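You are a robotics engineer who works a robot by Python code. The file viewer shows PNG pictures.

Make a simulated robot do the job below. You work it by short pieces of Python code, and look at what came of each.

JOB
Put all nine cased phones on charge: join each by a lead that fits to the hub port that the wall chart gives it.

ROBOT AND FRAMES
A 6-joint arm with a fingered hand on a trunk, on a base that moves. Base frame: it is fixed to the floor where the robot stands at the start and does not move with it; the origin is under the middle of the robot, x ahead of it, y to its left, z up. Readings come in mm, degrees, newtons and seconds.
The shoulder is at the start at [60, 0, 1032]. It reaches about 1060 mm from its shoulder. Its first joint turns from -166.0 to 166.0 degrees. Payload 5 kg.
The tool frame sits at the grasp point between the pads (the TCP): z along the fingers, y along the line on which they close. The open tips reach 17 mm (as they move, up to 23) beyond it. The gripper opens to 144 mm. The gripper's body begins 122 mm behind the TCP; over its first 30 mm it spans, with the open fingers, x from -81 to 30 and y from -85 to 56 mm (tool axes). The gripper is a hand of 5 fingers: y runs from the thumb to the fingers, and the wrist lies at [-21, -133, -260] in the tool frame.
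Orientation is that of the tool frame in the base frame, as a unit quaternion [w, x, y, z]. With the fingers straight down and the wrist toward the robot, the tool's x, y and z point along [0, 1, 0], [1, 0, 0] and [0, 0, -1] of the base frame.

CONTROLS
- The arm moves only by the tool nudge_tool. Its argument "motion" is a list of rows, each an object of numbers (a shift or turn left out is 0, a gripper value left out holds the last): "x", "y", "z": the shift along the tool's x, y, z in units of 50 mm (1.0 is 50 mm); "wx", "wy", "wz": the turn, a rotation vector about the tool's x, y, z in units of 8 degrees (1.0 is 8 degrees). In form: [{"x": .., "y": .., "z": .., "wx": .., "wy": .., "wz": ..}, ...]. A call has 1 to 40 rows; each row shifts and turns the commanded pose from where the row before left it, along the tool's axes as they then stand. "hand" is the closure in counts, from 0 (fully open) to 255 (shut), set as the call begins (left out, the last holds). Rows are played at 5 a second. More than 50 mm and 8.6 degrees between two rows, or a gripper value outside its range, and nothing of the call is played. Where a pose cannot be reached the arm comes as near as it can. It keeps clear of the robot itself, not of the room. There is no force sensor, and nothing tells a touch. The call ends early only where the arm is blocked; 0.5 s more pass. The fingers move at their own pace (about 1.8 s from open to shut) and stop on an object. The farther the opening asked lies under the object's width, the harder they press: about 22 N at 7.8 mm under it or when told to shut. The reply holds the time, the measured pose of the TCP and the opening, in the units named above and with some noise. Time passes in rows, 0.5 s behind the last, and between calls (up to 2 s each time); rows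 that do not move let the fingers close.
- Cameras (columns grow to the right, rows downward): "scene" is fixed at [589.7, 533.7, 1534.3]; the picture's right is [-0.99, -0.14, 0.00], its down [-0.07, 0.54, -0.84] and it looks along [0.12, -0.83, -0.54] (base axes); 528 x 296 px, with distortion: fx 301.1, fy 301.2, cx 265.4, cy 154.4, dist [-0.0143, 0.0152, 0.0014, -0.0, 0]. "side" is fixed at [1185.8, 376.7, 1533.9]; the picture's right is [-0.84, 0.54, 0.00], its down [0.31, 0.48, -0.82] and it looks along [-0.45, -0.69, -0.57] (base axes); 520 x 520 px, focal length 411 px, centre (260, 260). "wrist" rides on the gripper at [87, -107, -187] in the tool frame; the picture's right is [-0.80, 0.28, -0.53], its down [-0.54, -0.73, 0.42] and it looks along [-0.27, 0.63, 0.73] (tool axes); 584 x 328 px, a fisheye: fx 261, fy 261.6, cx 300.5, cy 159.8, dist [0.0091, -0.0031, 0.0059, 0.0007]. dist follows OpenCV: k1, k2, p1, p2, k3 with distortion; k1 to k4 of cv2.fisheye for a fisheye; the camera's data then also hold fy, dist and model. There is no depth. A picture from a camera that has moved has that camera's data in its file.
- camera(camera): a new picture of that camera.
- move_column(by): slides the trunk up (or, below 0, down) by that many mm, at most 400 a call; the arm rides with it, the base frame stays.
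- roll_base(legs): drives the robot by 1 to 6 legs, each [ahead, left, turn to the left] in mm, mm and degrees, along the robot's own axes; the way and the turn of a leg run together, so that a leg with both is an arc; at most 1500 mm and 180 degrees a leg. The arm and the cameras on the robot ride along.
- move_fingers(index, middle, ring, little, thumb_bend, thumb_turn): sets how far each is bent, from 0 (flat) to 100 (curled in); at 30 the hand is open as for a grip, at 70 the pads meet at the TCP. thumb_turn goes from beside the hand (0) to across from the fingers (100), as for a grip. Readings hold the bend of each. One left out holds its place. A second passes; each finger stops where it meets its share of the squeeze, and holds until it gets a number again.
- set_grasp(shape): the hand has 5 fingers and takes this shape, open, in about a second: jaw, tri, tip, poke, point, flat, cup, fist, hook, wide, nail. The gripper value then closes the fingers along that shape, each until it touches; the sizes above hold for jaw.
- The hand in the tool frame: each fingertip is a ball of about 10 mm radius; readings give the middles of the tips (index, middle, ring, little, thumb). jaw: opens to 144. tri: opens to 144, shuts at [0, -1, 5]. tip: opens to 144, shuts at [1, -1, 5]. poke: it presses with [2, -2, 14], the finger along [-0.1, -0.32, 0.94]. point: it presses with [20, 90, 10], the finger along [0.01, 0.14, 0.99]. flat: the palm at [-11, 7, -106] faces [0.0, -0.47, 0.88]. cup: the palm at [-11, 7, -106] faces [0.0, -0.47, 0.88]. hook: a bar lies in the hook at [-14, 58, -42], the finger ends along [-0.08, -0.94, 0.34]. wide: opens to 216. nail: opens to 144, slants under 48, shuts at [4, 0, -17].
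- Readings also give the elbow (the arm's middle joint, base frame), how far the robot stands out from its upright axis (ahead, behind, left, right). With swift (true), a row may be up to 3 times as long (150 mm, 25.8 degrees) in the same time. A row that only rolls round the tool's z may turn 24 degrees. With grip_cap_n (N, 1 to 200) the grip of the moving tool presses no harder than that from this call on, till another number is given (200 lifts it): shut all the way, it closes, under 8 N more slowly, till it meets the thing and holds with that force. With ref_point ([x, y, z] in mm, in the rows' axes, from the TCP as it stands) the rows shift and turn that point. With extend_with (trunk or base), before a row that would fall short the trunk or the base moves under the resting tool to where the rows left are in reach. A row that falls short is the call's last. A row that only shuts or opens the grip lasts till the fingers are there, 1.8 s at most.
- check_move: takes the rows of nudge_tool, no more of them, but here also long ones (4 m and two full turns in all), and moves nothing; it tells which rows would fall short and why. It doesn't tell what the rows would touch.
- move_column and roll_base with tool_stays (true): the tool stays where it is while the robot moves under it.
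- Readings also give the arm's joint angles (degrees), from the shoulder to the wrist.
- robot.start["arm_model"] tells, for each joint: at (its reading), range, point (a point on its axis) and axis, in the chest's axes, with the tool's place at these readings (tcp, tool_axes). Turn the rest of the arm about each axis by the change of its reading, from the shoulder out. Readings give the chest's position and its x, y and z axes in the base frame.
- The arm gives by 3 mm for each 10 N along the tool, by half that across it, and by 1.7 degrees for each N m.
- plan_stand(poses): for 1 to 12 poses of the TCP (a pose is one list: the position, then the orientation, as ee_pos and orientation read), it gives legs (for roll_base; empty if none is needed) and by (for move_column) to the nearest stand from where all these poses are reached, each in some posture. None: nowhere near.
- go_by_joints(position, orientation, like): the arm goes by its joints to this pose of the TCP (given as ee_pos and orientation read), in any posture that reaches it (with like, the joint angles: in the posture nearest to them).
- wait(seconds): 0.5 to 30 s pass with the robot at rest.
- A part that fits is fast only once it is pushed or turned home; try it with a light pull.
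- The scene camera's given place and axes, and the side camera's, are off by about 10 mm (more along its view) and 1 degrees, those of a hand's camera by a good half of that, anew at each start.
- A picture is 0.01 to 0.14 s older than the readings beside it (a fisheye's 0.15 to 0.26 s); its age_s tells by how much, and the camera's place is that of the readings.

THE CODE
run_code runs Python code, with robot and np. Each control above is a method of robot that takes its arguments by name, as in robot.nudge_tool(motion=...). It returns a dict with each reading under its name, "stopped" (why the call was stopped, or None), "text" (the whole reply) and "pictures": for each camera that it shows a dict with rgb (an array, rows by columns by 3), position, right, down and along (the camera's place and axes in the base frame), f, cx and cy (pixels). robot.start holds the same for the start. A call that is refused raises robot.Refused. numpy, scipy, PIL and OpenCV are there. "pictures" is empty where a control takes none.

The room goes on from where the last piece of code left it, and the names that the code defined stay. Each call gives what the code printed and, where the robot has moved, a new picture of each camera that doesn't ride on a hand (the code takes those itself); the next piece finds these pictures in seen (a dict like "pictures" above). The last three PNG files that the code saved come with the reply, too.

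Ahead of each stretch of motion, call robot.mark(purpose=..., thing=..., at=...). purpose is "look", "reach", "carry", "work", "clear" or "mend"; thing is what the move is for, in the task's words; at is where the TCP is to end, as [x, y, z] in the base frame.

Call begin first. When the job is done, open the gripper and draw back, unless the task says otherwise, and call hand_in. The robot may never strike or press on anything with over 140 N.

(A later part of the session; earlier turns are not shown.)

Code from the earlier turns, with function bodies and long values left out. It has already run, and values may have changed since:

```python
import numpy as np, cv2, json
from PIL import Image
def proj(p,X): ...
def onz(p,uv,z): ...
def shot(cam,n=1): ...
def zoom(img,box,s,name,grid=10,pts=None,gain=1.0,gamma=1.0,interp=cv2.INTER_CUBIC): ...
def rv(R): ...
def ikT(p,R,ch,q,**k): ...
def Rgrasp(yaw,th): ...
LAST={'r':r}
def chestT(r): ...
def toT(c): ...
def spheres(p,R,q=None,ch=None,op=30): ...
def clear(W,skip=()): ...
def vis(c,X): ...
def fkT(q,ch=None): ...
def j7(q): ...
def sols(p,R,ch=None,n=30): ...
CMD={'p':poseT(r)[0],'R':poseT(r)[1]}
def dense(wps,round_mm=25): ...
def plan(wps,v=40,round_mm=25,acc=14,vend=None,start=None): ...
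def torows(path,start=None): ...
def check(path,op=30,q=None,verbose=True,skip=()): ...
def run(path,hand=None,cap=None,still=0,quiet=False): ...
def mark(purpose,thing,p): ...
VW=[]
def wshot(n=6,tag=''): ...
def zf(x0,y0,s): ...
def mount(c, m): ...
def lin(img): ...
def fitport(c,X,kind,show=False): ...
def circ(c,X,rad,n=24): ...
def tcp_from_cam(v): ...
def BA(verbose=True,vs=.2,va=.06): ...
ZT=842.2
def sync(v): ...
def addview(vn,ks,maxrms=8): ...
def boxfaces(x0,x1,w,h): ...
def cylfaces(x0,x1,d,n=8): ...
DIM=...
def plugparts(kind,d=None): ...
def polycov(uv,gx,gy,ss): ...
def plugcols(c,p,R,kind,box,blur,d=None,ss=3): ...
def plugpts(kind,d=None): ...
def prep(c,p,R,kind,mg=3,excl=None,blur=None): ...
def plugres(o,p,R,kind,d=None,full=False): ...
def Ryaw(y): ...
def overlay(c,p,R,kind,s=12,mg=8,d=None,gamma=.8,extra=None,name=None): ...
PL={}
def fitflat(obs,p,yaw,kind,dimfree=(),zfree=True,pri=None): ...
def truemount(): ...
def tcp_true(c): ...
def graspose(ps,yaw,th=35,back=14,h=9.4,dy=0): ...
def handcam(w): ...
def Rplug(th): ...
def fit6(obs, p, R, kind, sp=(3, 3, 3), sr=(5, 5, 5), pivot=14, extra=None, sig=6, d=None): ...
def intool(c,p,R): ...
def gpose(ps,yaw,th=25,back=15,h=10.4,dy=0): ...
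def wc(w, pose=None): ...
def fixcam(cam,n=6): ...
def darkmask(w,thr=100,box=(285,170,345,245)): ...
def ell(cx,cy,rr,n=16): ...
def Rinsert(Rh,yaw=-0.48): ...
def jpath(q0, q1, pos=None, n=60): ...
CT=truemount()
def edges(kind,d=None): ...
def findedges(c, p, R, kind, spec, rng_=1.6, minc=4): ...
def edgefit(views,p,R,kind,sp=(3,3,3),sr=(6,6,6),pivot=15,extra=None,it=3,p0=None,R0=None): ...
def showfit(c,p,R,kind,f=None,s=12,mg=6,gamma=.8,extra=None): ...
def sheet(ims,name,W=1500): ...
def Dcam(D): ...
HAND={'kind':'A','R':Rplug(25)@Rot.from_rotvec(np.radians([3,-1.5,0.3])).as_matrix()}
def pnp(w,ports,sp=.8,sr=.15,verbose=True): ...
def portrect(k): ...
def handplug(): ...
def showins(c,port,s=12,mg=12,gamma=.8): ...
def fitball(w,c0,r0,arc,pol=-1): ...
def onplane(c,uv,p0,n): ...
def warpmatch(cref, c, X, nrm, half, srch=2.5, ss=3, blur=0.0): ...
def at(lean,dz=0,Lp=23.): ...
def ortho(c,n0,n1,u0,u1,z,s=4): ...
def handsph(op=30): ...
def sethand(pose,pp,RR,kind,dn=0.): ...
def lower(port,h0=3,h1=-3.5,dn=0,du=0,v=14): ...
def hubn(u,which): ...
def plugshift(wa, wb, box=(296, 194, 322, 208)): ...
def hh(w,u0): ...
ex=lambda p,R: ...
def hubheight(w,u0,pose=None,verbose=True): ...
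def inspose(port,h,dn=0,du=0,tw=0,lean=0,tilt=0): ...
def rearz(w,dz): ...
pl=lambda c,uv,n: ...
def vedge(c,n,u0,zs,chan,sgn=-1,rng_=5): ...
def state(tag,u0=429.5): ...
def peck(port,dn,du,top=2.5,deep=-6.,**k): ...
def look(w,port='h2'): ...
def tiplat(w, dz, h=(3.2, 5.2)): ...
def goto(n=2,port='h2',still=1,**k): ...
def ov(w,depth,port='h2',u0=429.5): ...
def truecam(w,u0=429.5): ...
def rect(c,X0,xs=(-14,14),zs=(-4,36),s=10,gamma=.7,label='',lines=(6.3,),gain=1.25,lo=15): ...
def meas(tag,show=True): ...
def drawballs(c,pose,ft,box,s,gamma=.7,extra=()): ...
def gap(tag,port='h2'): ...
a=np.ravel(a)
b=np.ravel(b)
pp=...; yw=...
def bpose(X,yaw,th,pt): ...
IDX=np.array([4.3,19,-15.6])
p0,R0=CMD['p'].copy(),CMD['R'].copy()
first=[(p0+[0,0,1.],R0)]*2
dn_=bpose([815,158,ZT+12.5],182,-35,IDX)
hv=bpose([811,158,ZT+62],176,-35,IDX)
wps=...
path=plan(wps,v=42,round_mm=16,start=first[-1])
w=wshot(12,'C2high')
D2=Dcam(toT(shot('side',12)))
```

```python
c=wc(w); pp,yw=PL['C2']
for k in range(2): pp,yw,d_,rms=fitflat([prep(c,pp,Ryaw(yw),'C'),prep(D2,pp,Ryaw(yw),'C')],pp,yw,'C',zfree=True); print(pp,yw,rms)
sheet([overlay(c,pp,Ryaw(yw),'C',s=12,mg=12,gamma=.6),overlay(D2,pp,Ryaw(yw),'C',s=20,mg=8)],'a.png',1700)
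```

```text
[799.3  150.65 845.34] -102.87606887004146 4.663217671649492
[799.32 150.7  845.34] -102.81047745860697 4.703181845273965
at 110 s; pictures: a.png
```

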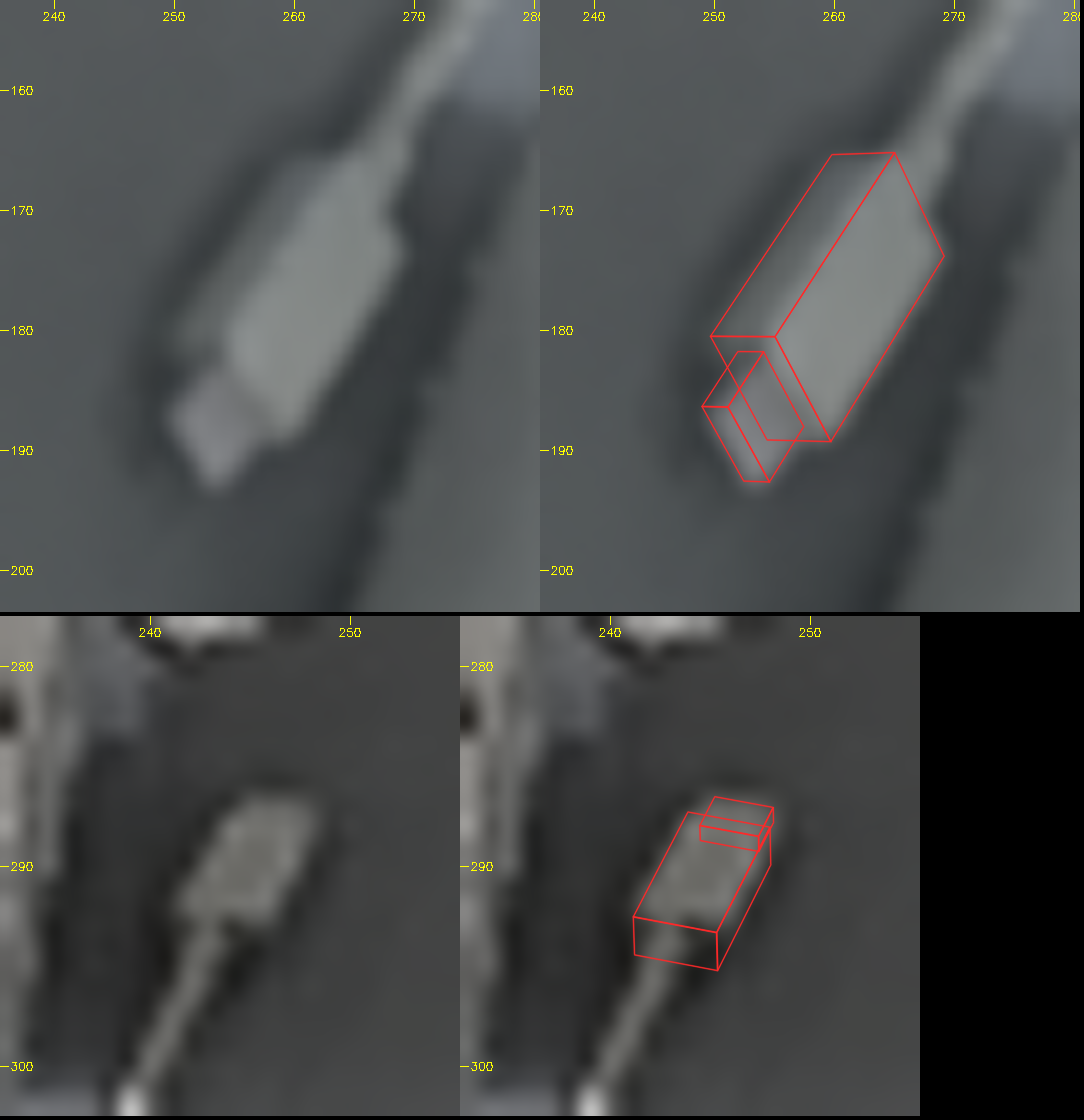

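```python
IDX=np.array([3.8,19.9,-16.])
bp=lambda n,u,h,yaw=176,th=-35:bpose([n,u,ZT+h],yaw,th,IDX)
path=plan([bp(815.5,160,30),bp(815.5,160,11.5)],v=18,acc=10,vend=4,round_mm=5)
p2=plan([bp(806,158.5,11,178),bp(790,158.5,11,185,-32),bp(773,163,11,195,-26),bp(770,164,30,205,-18)],v=12,acc=6,start=path[-1],round_mm=5)
check(path+p2,17)
mark('work','slide the phone plug clear of the hub',p2[-1][0]); run(path+p2)
w=wshot(10,'C2swept'); c=wc(w); D2=Dcam(toT(shot('side',10)))
Image.fromarray(cv2.resize(w['rgb'],None,fx=2.4,fy=2.4,interpolation=cv2.INTER_CUBIC)).save('w2.png')
```

```text
rows 23 ikerr 0.0 qend [  56.   31.   95. -115.  -91.   50.] qmin [  56.   17.   95. -115.  -91.   22.] qmax [ 60.  31. 116. -94. -57.  50.] dq [1. 2. 2. 2. 2. 2.]
  clear {'table': (-0.3, 0, 7), 'hub': (1.0, 0, 2), 'sign': (21.0, 96, 22), 'plate': (68.8, 21, 4)}
t 115.5 at [785.92 149.3  856.7 ] err [-0.25 -0.28 -1.46] rot [ 0.26  0.1  -0.38] w 17.7 tips [3.8, 19.9, -16.0] [3.2, -20.6, -18.2] q [  56.   31.   95. -114.  -90.   50.] cz 1031.8
at 116 s; pictures: scene, side, w2.png
```

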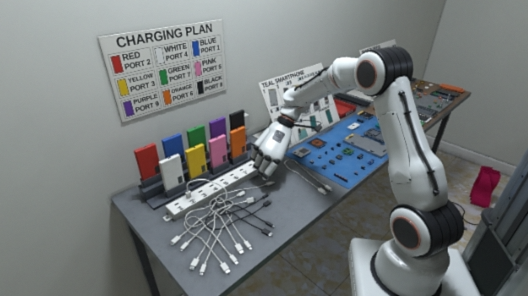

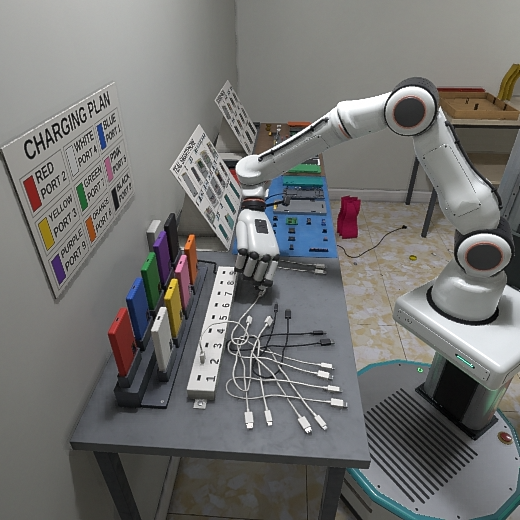

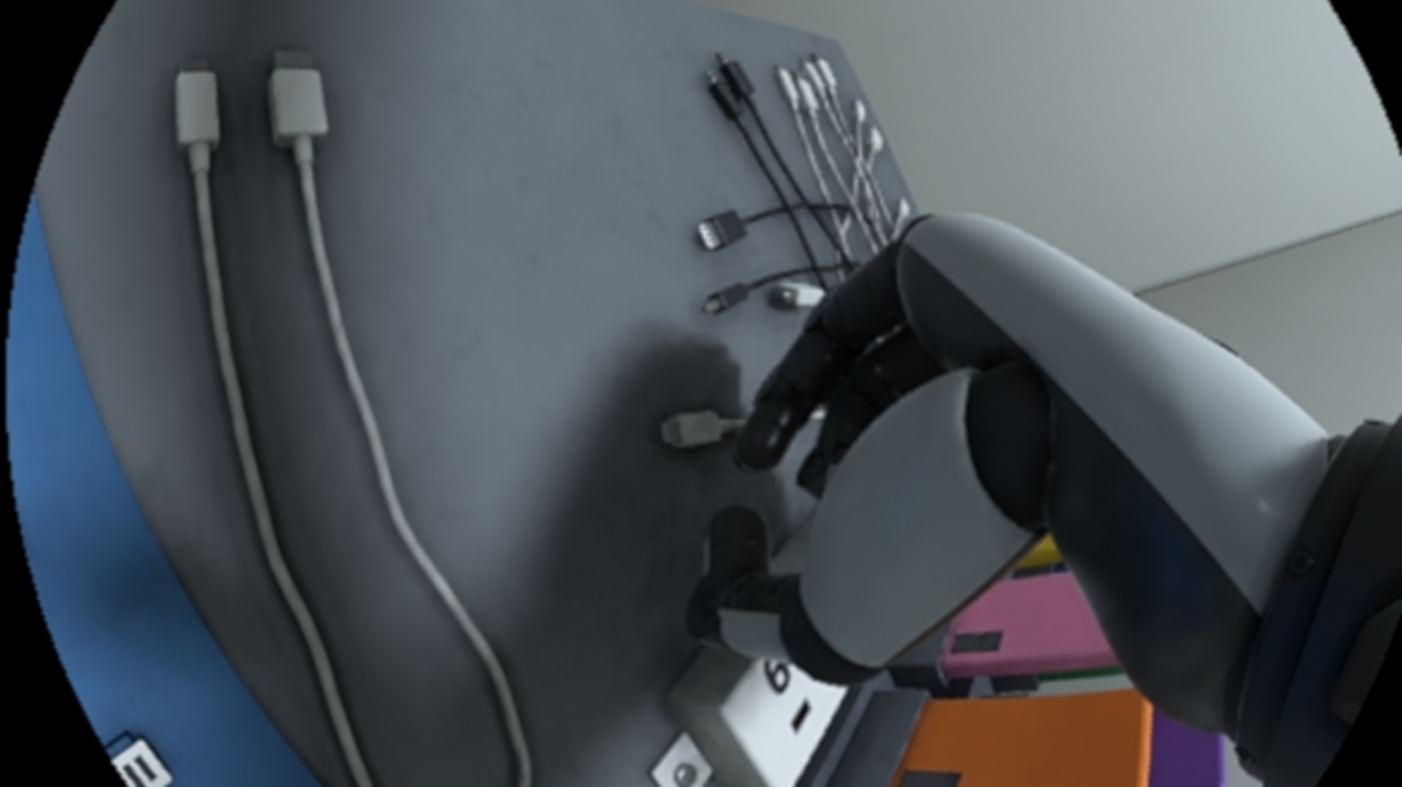

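```python
def guess(c,uv_sh,uv_rear,kind):
    z=ZT+DIM[kind]['H']/2; a=np.ravel(onz(c,uv_sh,z)); b=np.ravel(onz(c,uv_rear,z)); return a,np.degrees(np.arctan2(*(a-b)[[1,0]]))
def refit(views,pp,yw,kind,zfree=False,it=3,show=True,excl=None):
    for k in range(it): pp,yw,d_,rms=fitflat([prep(c,pp,Ryaw(yw),kind,excl=(excl if i==0 else None)) for i,c in enumerate(views)],pp,yw,kind,zfree=zfree)
    print('fit',pp,round(yw,1),'rms',round(rms,1))
    if show: sheet([overlay(c,pp,Ryaw(yw),kind,s=12 if c.get('model')=='fisheye' else 18,mg=10,gamma=.6) for c in views],'a.png',1700)
    return pp,yw
pp,yw=guess(c,(282.5,179),(297,177),'C'); print(pp,yw)
pp,yw=refit([c,D2],pp,yw,'C')
hv=gpose(pp,yw,20,15,26); gp=gpose(pp,yw,20,15,9.5)
path=plan([(CMD['p']*.5+hv[0]*.5+[0,0,10],Rgrasp((205+yw%360)/2,1)),hv],v=40); check(path+[gp],26)
```

```text
[752.87 154.4  845.45] -111.58558668969975
fit [752.07 152.88 845.45] -112.3 rms 9.5
rows 12 ikerr 0.0 qend [  35.   49.   69. -133. -129.   78.] qmin [  35.   31.   68. -133. -132.   52.] qmax [  55.   49.   93. -116.  -92.   80.] dq [3. 2. 4. 2. 6. 5.]
  clear {'table': (-2.8, 0, 11), 'hub': (10.4, 15, 11), 'front': (15.5, 73, 11), 'back': (30.8, 96, 11), 'sign': (6.6, 96, 2)}
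at 116 s; pictures: a.png
```

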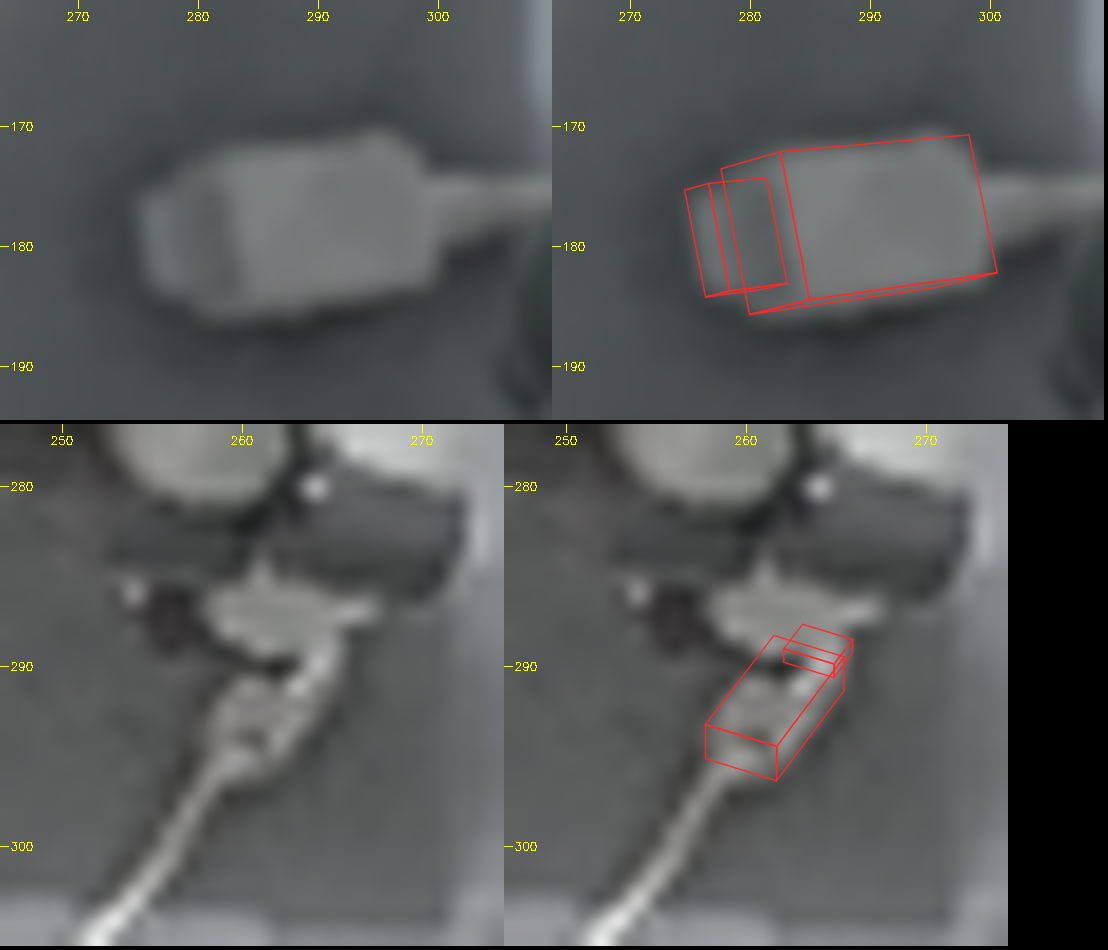

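```python
for th in(10,15,20,25):
    g_=gpose(pp,yw,th,15,9.5); q,e,s=ikT(*g_,chestT(LAST['r']),np.array([35,49,69,-133,-129,78.])); W=spheres(*g_,q,chestT(LAST['r']),26); cl=clear(W); print(th,q.round(0),{k:v for k,v in cl.items() if v[0]<60},W[cl['front'][1]].round(0))
hv=gpose(pp,yw,15,15,26)
path=plan([(CMD['p']*.5+hv[0]*.5+[-8,10,20],Rgrasp(222,6)),hv],v=40); check(path,26)
```

```text
10 [  38.   46.   73. -132. -123.   66.] {'table': (-2.9, 0), 'hub': (11.4, 14), 'front': (32.1, 73), 'back': (51.6, 96), 'sign': (56.6, 77)} [ 867.  184. 1036.   46.]
15 [  36.   47.   71. -133. -126.   72.] {'table': (-2.9, 0), 'hub': (11.1, 14), 'front': (24.0, 73), 'back': (41.5, 96)} [ 873.  198. 1031.   46.]
20 [  35.   49.   69. -133. -129.   78.] {'table': (-2.8, 0), 'hub': (10.4, 15), 'front': (15.5, 73), 'back': (30.8, 96)} [ 879.  213. 1024.   46.]
25 [  33.   52.   66. -133. -134.   84.] {'table': (-2.7, 0), 'hub': (9.3, 15), 'front': (5.1, 74), 'back': (19.7, 96)} [ 906.  229. 1038.   46.]
rows 11 ikerr 0.0 qend [  36.   46.   71. -131. -128.   74.] qmin [  36.   31.   71. -131. -128.   52.] qmax [  55.   46.   93. -116.  -92.   79.] dq [2. 2. 4. 3. 7. 6.]
  clear {'table': (13.6, 0, 10), 'hub': (11.8, 14, 10), 'front': (33.6, 73, 10), 'back': (51.4, 96, 10), 'sign': (10.1, 96, 1)}
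at 116 s; pictures: none, as the robot has not moved
```

```python
hv=gpose(pp,yw,15,14,24)
path=plan([(CMD['p']*.5+hv[0]*.5+[-12,12,20],Rgrasp(222,6)),hv],v=42)
mark('reach','phone plug of the red phone\'s lead',gpose(pp,yw,15,14,9.5)[0]); run(path,hand=210)
w=wshot(10,'C2hover'); c=wc(w)
pp2,yw2=refit([c],pp,yw,'C'); print(c['pose'][0]-CMD['p'])
Image.fromarray(cv2.resize(w['rgb'],None,fx=2.4,fy=2.4,interpolation=cv2.INTER_CUBIC)).save('w2.png')
```

```text
t 118.0 at [757.17 166.35 846.4 ] err [ 0.29  1.73 -2.55] rot [ 0.13  0.15 -0.41] w 22.9 tips [4.1, 22.4, -16.3] [3.1, -24.6, -17.7] q [  37.   47.   70. -131. -128.   74.] cz 1033.2
fit [752.96 152.07 845.45] -108.5 rms 20.7
[ 0.08  0.59 -1.97]
at 118 s; pictures: scene, side, a.png, w2.png
```

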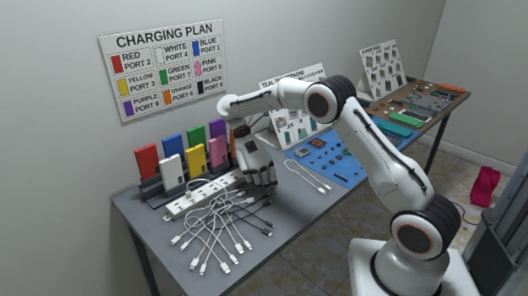

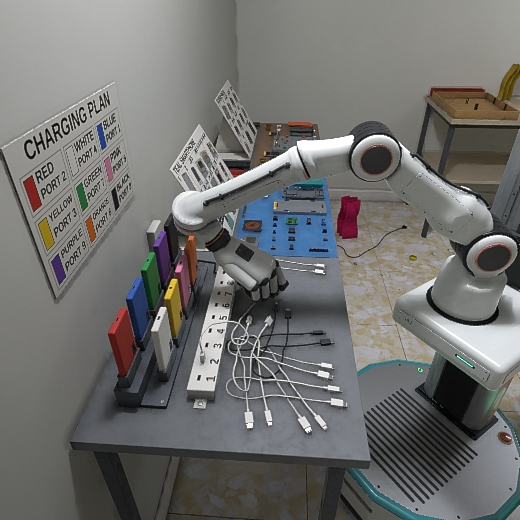

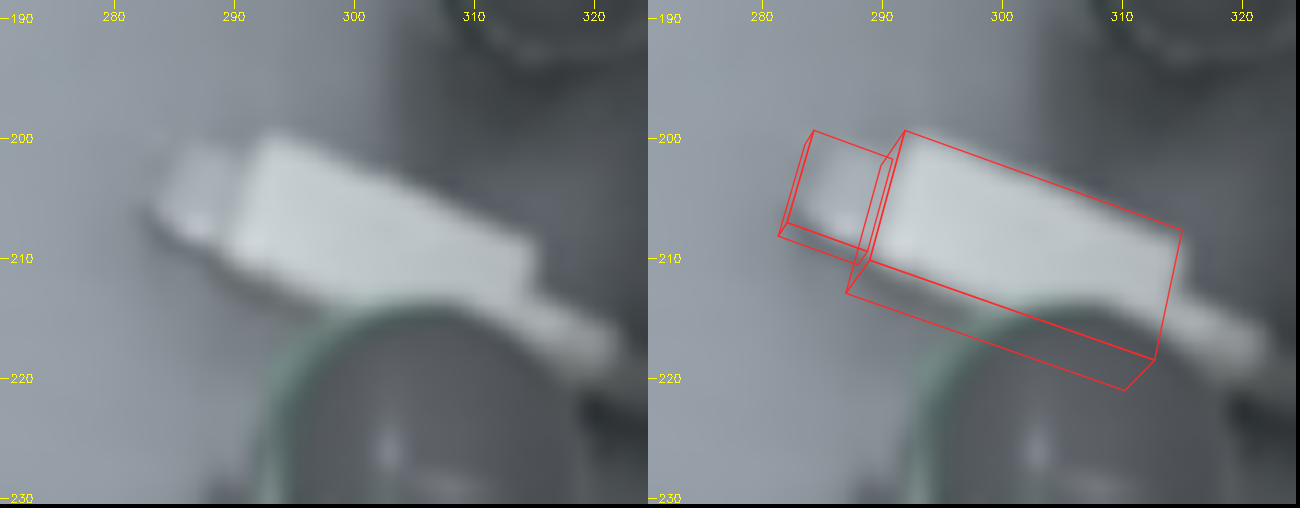

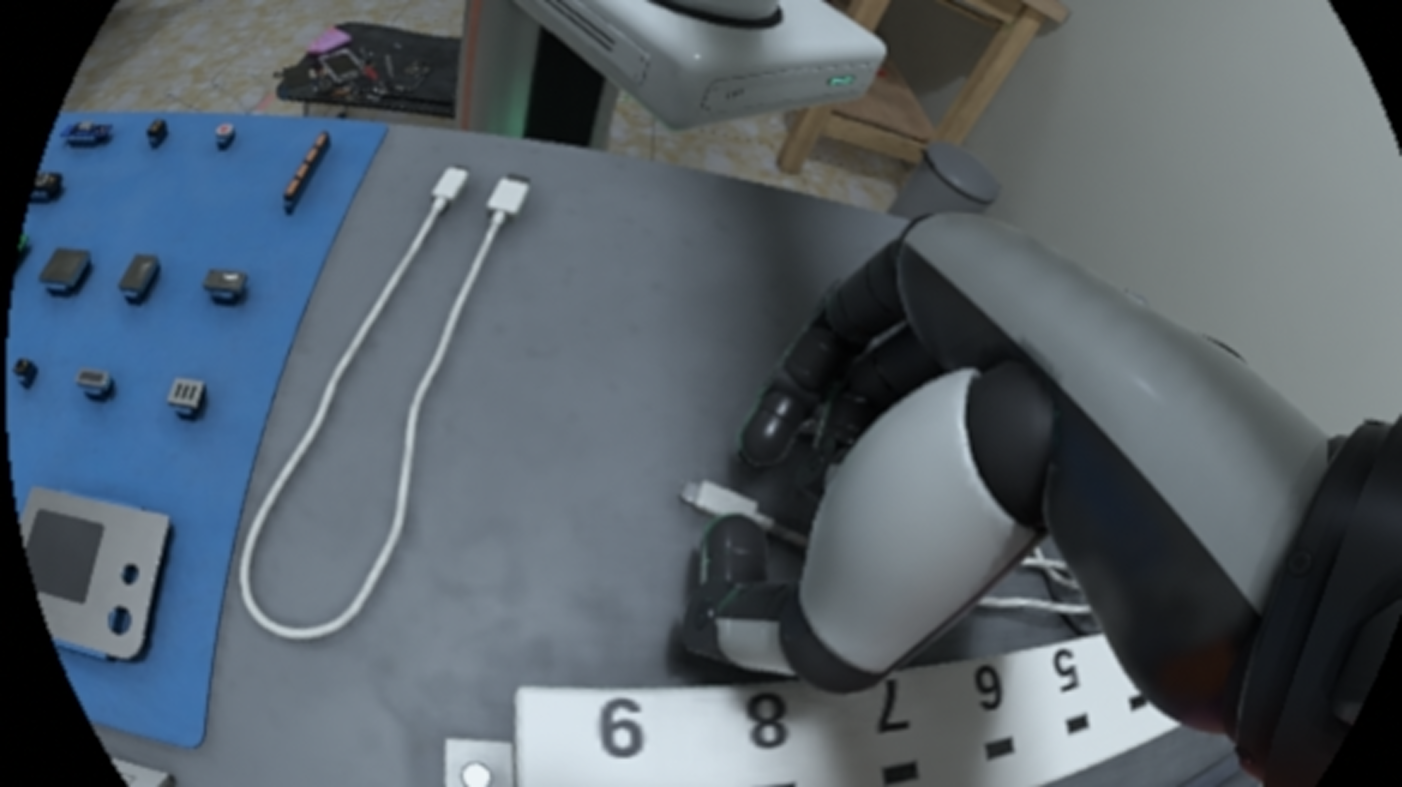

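```python
def fmask(r=None,mg=2.):
    ft=np.array((r or LAST['r'])['fingertips']); m=np.zeros((328*4,584*4),np.uint8)
    for a,b in((ft[0],ft[0]+[-2.5,22,-16.5]),(ft[4],ft[4]+[5.5,-25,-8])):
        for t in np.linspace(0,1,12):
            X=a*(1-t)+b*t; uv=proj(CT,X[None])[0]; rad=261*10.3/np.linalg.norm(X-CT['position'])+mg
            cv2.circle(m,tuple(np.round((uv+.5)*4-.5).astype(int).tolist()),int(rad*4),1,-1)
    return m[2::4,2::4]
pp2,yw2=refit([c],pp,yw,'C',excl=fmask())
print(pp2-pp, np.degrees(np.arctan2(*(pp2-pp)[[1,0]])))
```

```text
fit [752.62 152.24 845.45] -112.9 rms 9.4
[ 0.55 -0.64  0.  ] -49.278498929518214
at 118 s; pictures: a.png
```

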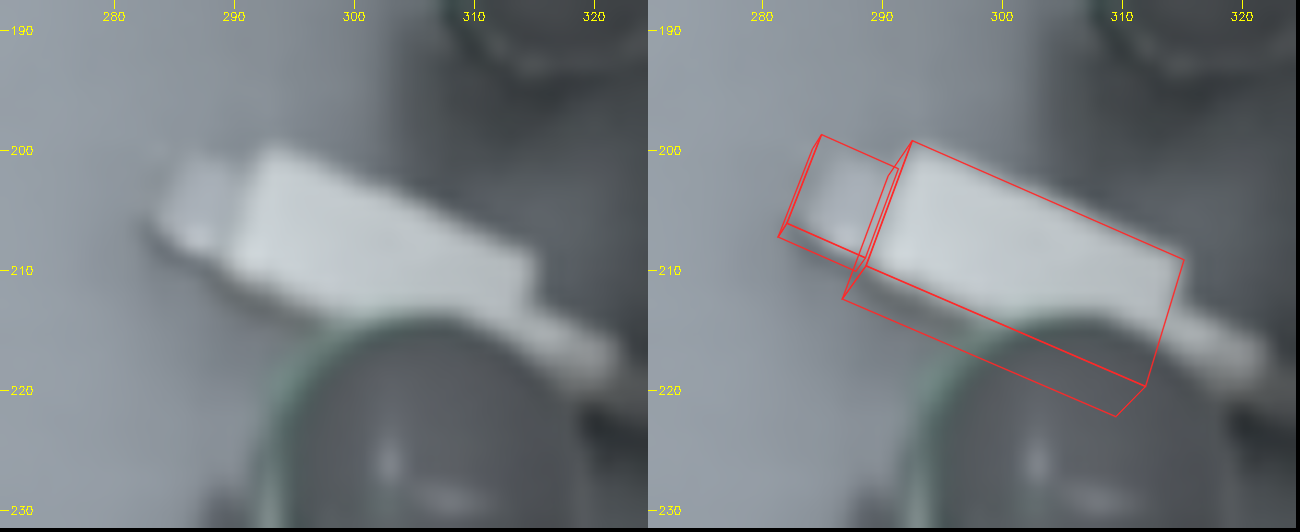

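```python
pp,yw=pp2,-112.5
off=c['pose'][0]-CMD['p']; off[2]=0
gp=gpose(pp-off,yw,15,15.5,10.3)
run(plan([gp],v=7,acc=5,vend=3),quiet=True)
w=wshot(4,'C2down'); ims=[zoom(w['avg'],(272,175,335,240),8,None,gamma=.7)]
run([],hand=255,cap=5,still=3)
w=wshot(4,'C2shut'); ims.append(zoom(w['avg'],(272,175,335,240),8,None,gamma=.7))
mark('carry','phone plug to the red phone',gp[0]+[0,0,24])
run([(gp[0]+[0,0,h],gp[1]) for h in(6,14,22)])
w=wshot(8,'C2lift'); ims.append(zoom(w['avg'],(272,175,335,240),8,None,gamma=.7)); sheet(ims,'a.png',1700)
```

```text
t 120.1 at [758.66 165.73 832.8 ] err [ 0.7   0.96 -2.45] rot [ 0.21  0.06 -0.35] w 7.7 tips [5.3, 12.3, -16.6] [2.3, -16.0, -17.7] q [  37.   48.   70. -132. -126.   73.] cz 1033.2
t 121.2 at [757.99 164.96 855.  ] err [ 0.02  0.2  -2.25] rot [ 0.21  0.06 -0.35] w 4.7 tips [3.9, 11.4, -15.3] [3.1, -15.2, -17.6] q [  37.   46.   70. -130. -130.   75.] cz 1033.1
at 121 s; pictures: scene, side, a.png
```

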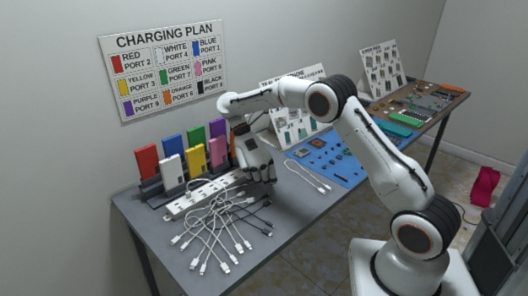

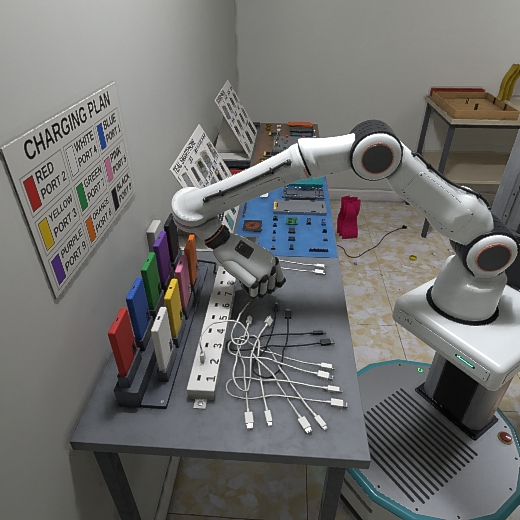

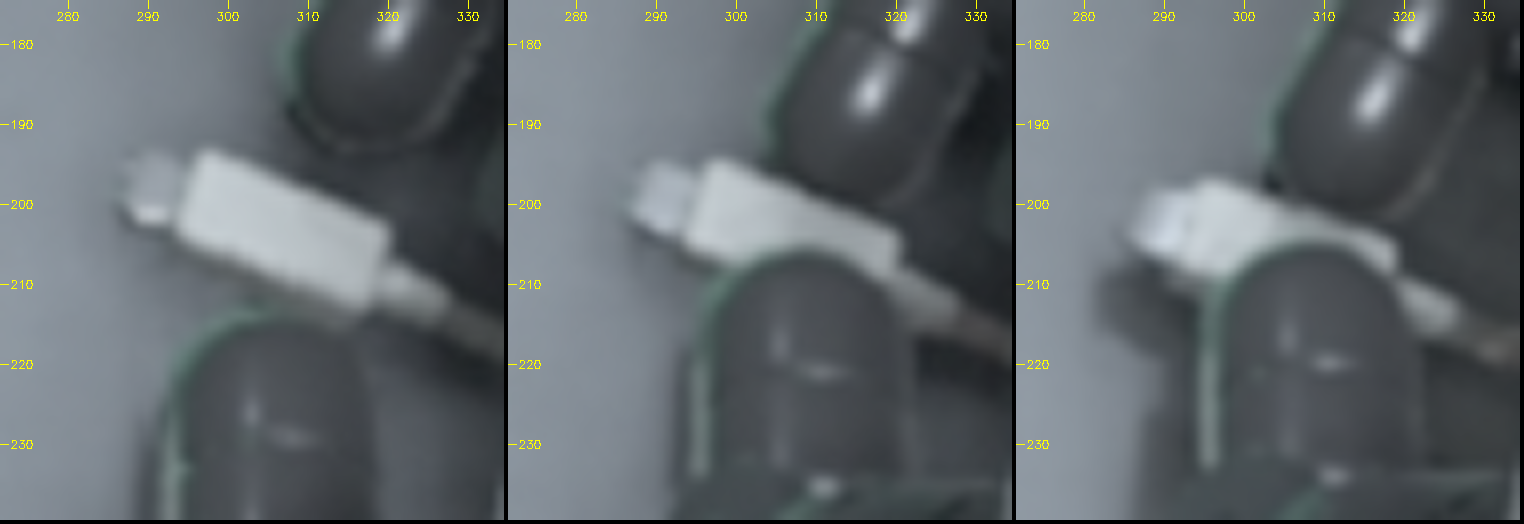

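```python
def handfit(w,ph,Rh,kind,sp=(2,.6,4),sr=(3,12,1.5),it=2,show=True,mg=1.5):
    hc=handcam(w); m=fmask(w['r'],mg); p,R=ph,Rh
    for k in range(it):
        o=prep(hc,p,R,kind,excl=m); p,R,info=fit6([o],ph,Rh,kind,sp=sp,sr=sr,pivot=15)
    print('hand fit v',info['v'].round(1),'sd',info['sd'].round(1),'rms',round(info['rms'],1),'tip',(p+R[:,0]*DIM[kind]['l']).round(2),'rot vs Rplug(20)',np.degrees(rv(Rplug(20).T@R)).round(1))
    return p,R,overlay(hc,p,R,kind,s=12,mg=10,gamma=.7)
wsh=VW[-2]; wl=VW[-1]
p_,R_=wc(wsh)['pose']; ph0=R_.T@(pp-p_); Rh0=R_.T@Ryaw(yw); print(ph0,np.degrees(rv(Rplug(20).T@Rh0)))
ph1,Rh1,im1=handfit(wsh,ph0,Rh0,'C',sp=(2,2,.7),sr=(1,1,5))
ph2,Rh2,im2=handfit(wl,ph1,Rh1,'C')
sheet([im1,im2],'a.png',1700)
```

```text
[16.39  0.04 -7.52] [ 0.29 -5.17  0.31]
hand fit v [-0.9  1.1 -1.3  0.   0.1  1.3] sd [0.4 1.2 2.  0.9 1.  0.9] rms 13.5 tip [21.48 -1.58 -4.8 ] rot vs Rplug(20) [ 0.3 -5.1  1.6]
hand fit v [ -2.4  -5.1 -12.1  -2.9   2.1   1.5] sd [0.7 1.9 3.  3.6 2.6 1.7] rms 15.9 tip [15.95  2.97  7.16] rot vs Rplug(20) [-2.7 -3.   3. ]
at 121 s; pictures: a.png
```

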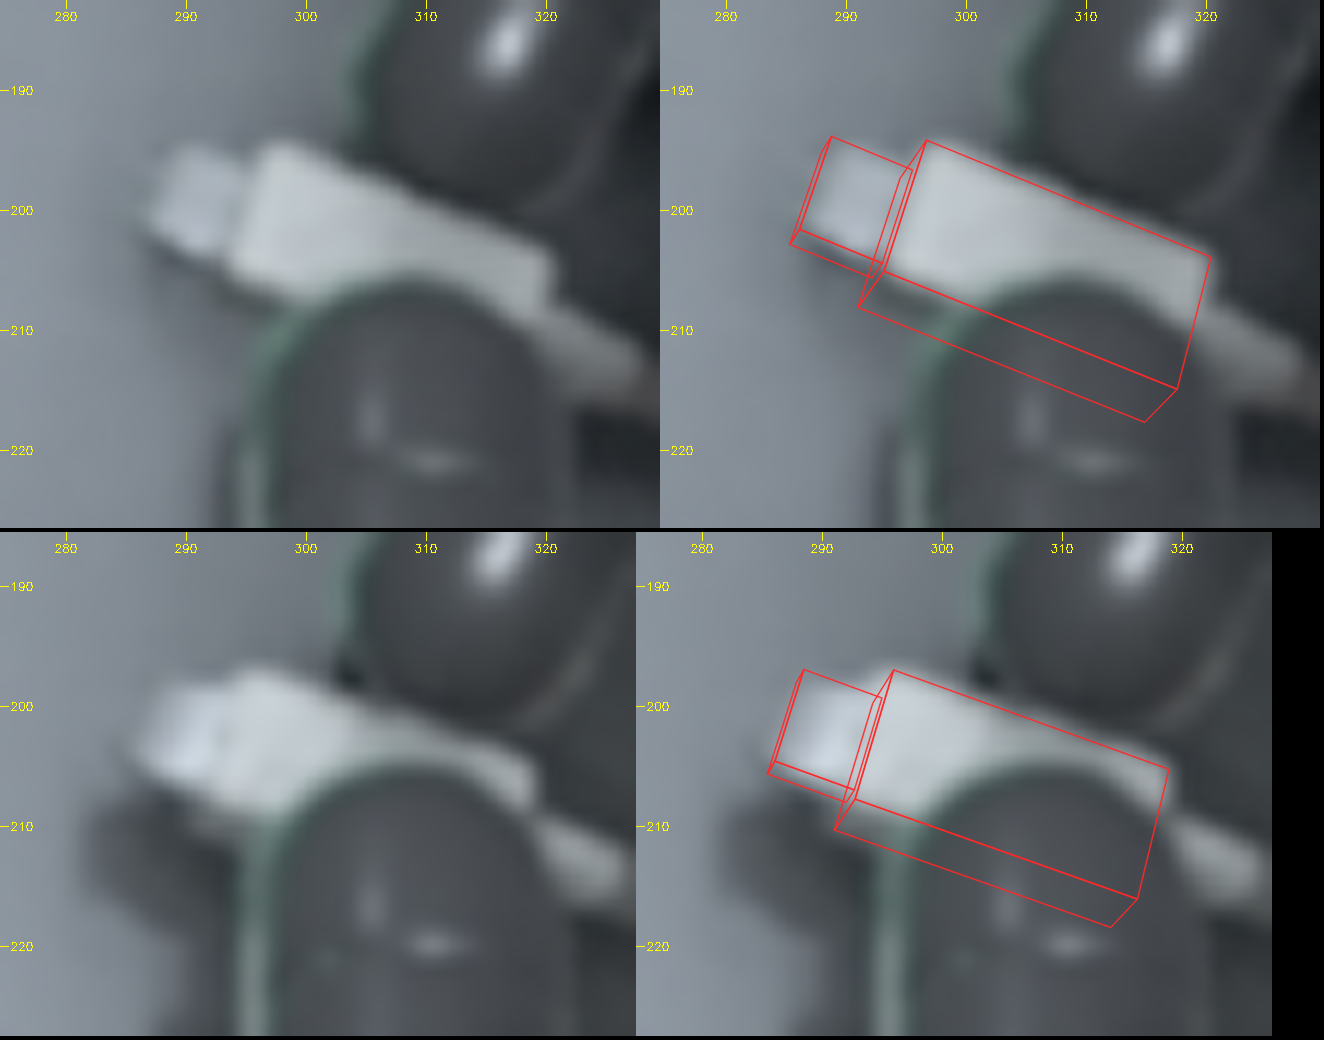

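```python
def handfit(w,ph,Rh,kind,sp=(2,.4,4),sr=(2,12,1.2),it=2,mg=1.5,sig=22,p=None,R=None):
    hc=handcam(w); m=fmask(w['r'],mg); p,R=(ph,Rh) if p is None else (p,R)
    for k in range(it):
        o=prep(hc,p,R,kind,excl=m); p,R,info=fit6([o],ph,Rh,kind,sp=sp,sr=sr,pivot=15,sig=sig)
    print('hand fit v',info['v'].round(1),'sd',info['sd'].round(1),'rms',round(info['rms'],1),'tip',(p+R[:,0]*DIM[kind]['l']).round(2),'rot vs Rplug(20)',np.degrees(rv(Rplug(20).T@R)).round(1))
    return p,R,overlay(hc,p,R,kind,s=12,mg=10,gamma=.7)
run(plan([(CMD['p']+[-5,12,45],Rgrasp(243,9))],v=16,acc=8),cap=16)
w=wshot(10,'C2lift2')
ph=ph1-Rh1[:,2]*3.5; ph=ph+Rh1[:,1]*(ph-Rh1[:,0]*15-[0,-1.9,0])[1]
ph2,Rh2,im2=handfit(w,ph,Rh1,'C'); sheet([im2],'a.png',1700)
Image.fromarray(cv2.resize(w['rgb'],None,fx=2.4,fy=2.4,interpolation=cv2.INTER_CUBIC)).save('w2.png')
```

```text
t 122.6 at [752.93 176.2  901.5 ] err [-0.03 -0.56 -0.75] rot [ 0.02  0.47 -0.17] w 3.9 tips [3.9, 11.4, -15.3] [3.1, -15.2, -17.6] q [  39.   41.   71. -122. -133.   77.] cz 1033.2
hand fit v [ 0.3  0.  -2.1  0.2 -6.4 -0.2] sd [0.8 0.4 1.9 2.1 8.1 1.3] rms 10.9 tip [20.81 -2.43 -1.71] rot vs Rplug(20) [  0.6 -11.5   1.4]
at 123 s; pictures: scene, side, a.png, w2.png
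```

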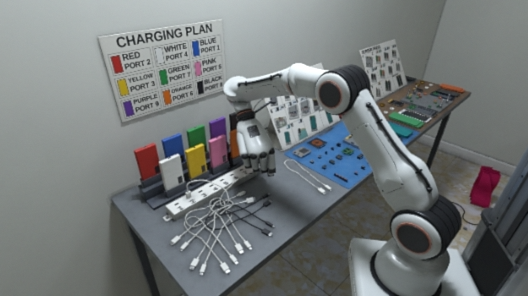

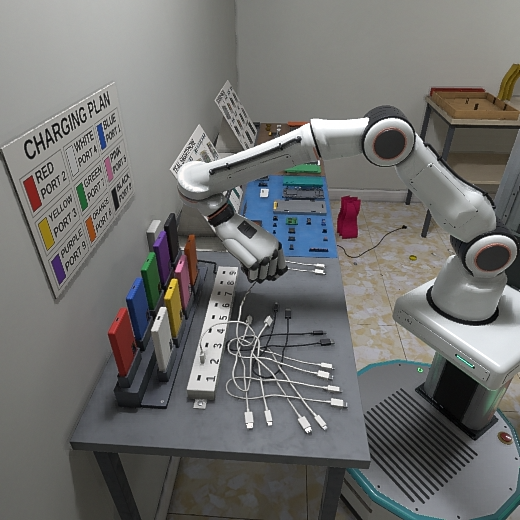

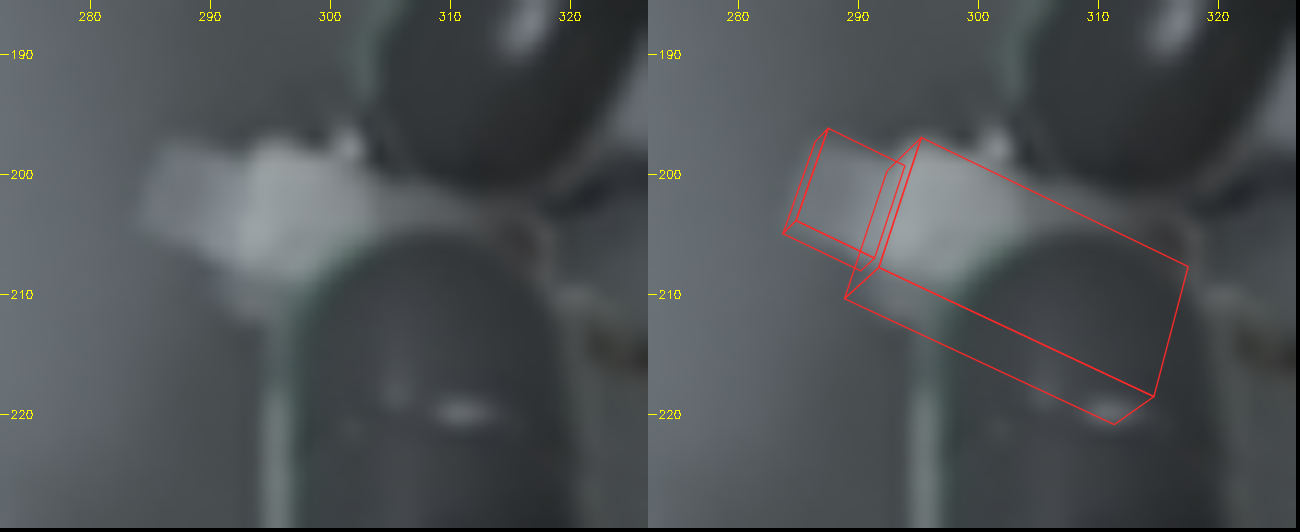

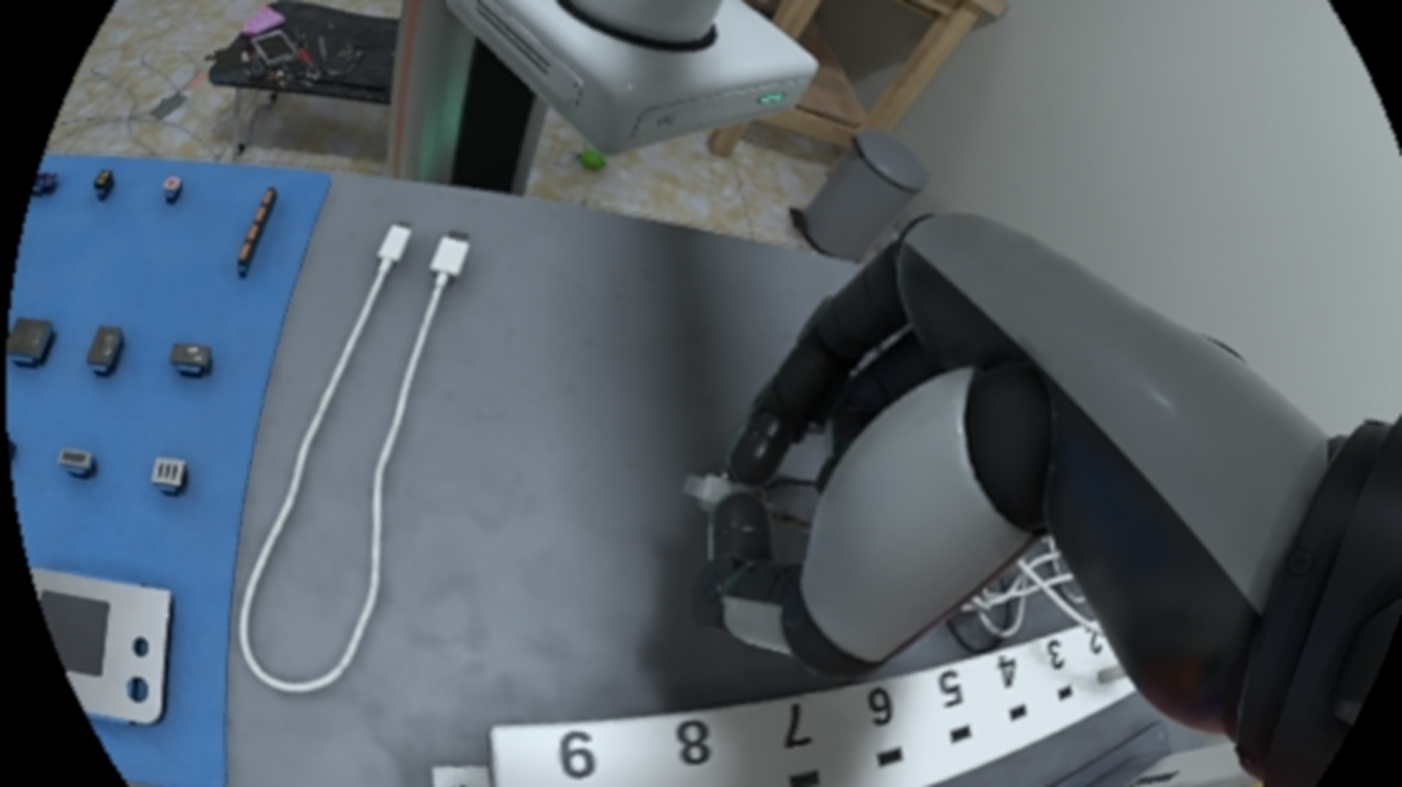

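```python
BG=Dcam(toT(shot('side',16)))
mid=(np.array([925,440,1080.]),Rgrasp(218,-72))
path=plan([(np.array([765,215,975.]),Rgrasp(235,-10)),(np.array([830,350,1050.]),Rgrasp(224,-52)),mid],v=36,round_mm=30); check(path,6)
HAND.update(kind='C',R=Rplug(14),tip=np.array([21,-2,0.])); hv=inspose('red',8); check([mid,hv],6,q=check(path,6,verbose=False)[2][-1])
mark('carry','phone plug to the red phone',hv[0]); run(path,cap=22)
w=wshot(12,'C2mid'); c=wc(w); D2=Dcam(toT(shot('side',24)))
Image.fromarray(cv2.resize(w['rgb'],None,fx=2.4,fy=2.4,interpolation=cv2.INTER_CUBIC)).save('w2.png')
ph2,Rh2,im2=handfit(w,ph,Rh1,'C',p=ph2,R=Rh2); p_,R_=c['pose']
sheet([im2,overlay(D2,p_+R_@ph2,R_@Rh2,'C',s=20,mg=9)],'a.png',1700); zoom(D2['avg'],(90,200,330,440),4,'z1.png',gamma=.8)
```

```text
rows 16 ikerr 0.0 qend [ 37.  26.  92. -72. -85.  11.] qmin [  37.   19.   73. -122. -131.   11.] qmax [ 45.  39.  95. -72. -85.  75.] dq [2. 3. 3. 4. 4. 6.]
  clear {'hub': (62.1, 14, 0), 'front': (68.9, 14, 14), 'back': (64.6, 14, 15), 'sign': (59.8, 77, 0)}
rows 2 ikerr 0.0 qend [ 19.  23. 101. -33. -34. -39.] qmin [ 19.  23.  92. -72. -85. -39.] qmax [ 37.  26. 101. -33. -34.  11.] dq [18.  2.  9. 39. 51. 50.]
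  clear {'front': (52.3, 14, 1), 'back': (13.7, 14, 1)}
t 126.4 at [ 927.98  439.65 1078.8 ] err [ 2.98 -0.35 -1.2 ] rot [ 0.1   0.37 -0.28] w 2.6 tips [3.9, 11.4, -15.3] [3.6, -15.4, -17.0] q [ 37.  26.  91. -72. -85.  12.] cz 1033.2
hand fit v [ 0.8 -0.   0.6  0.2 -5.9  0. ] sd [0.7 0.4 1.6 2.1 5.9 1.2] rms 7.9 tip [21.9  -2.45 -3.94] rot vs Rplug(20) [  0.5 -10.9   1.6]
at 127 s; pictures: scene, side, w2.png, a.png, z1.png
```

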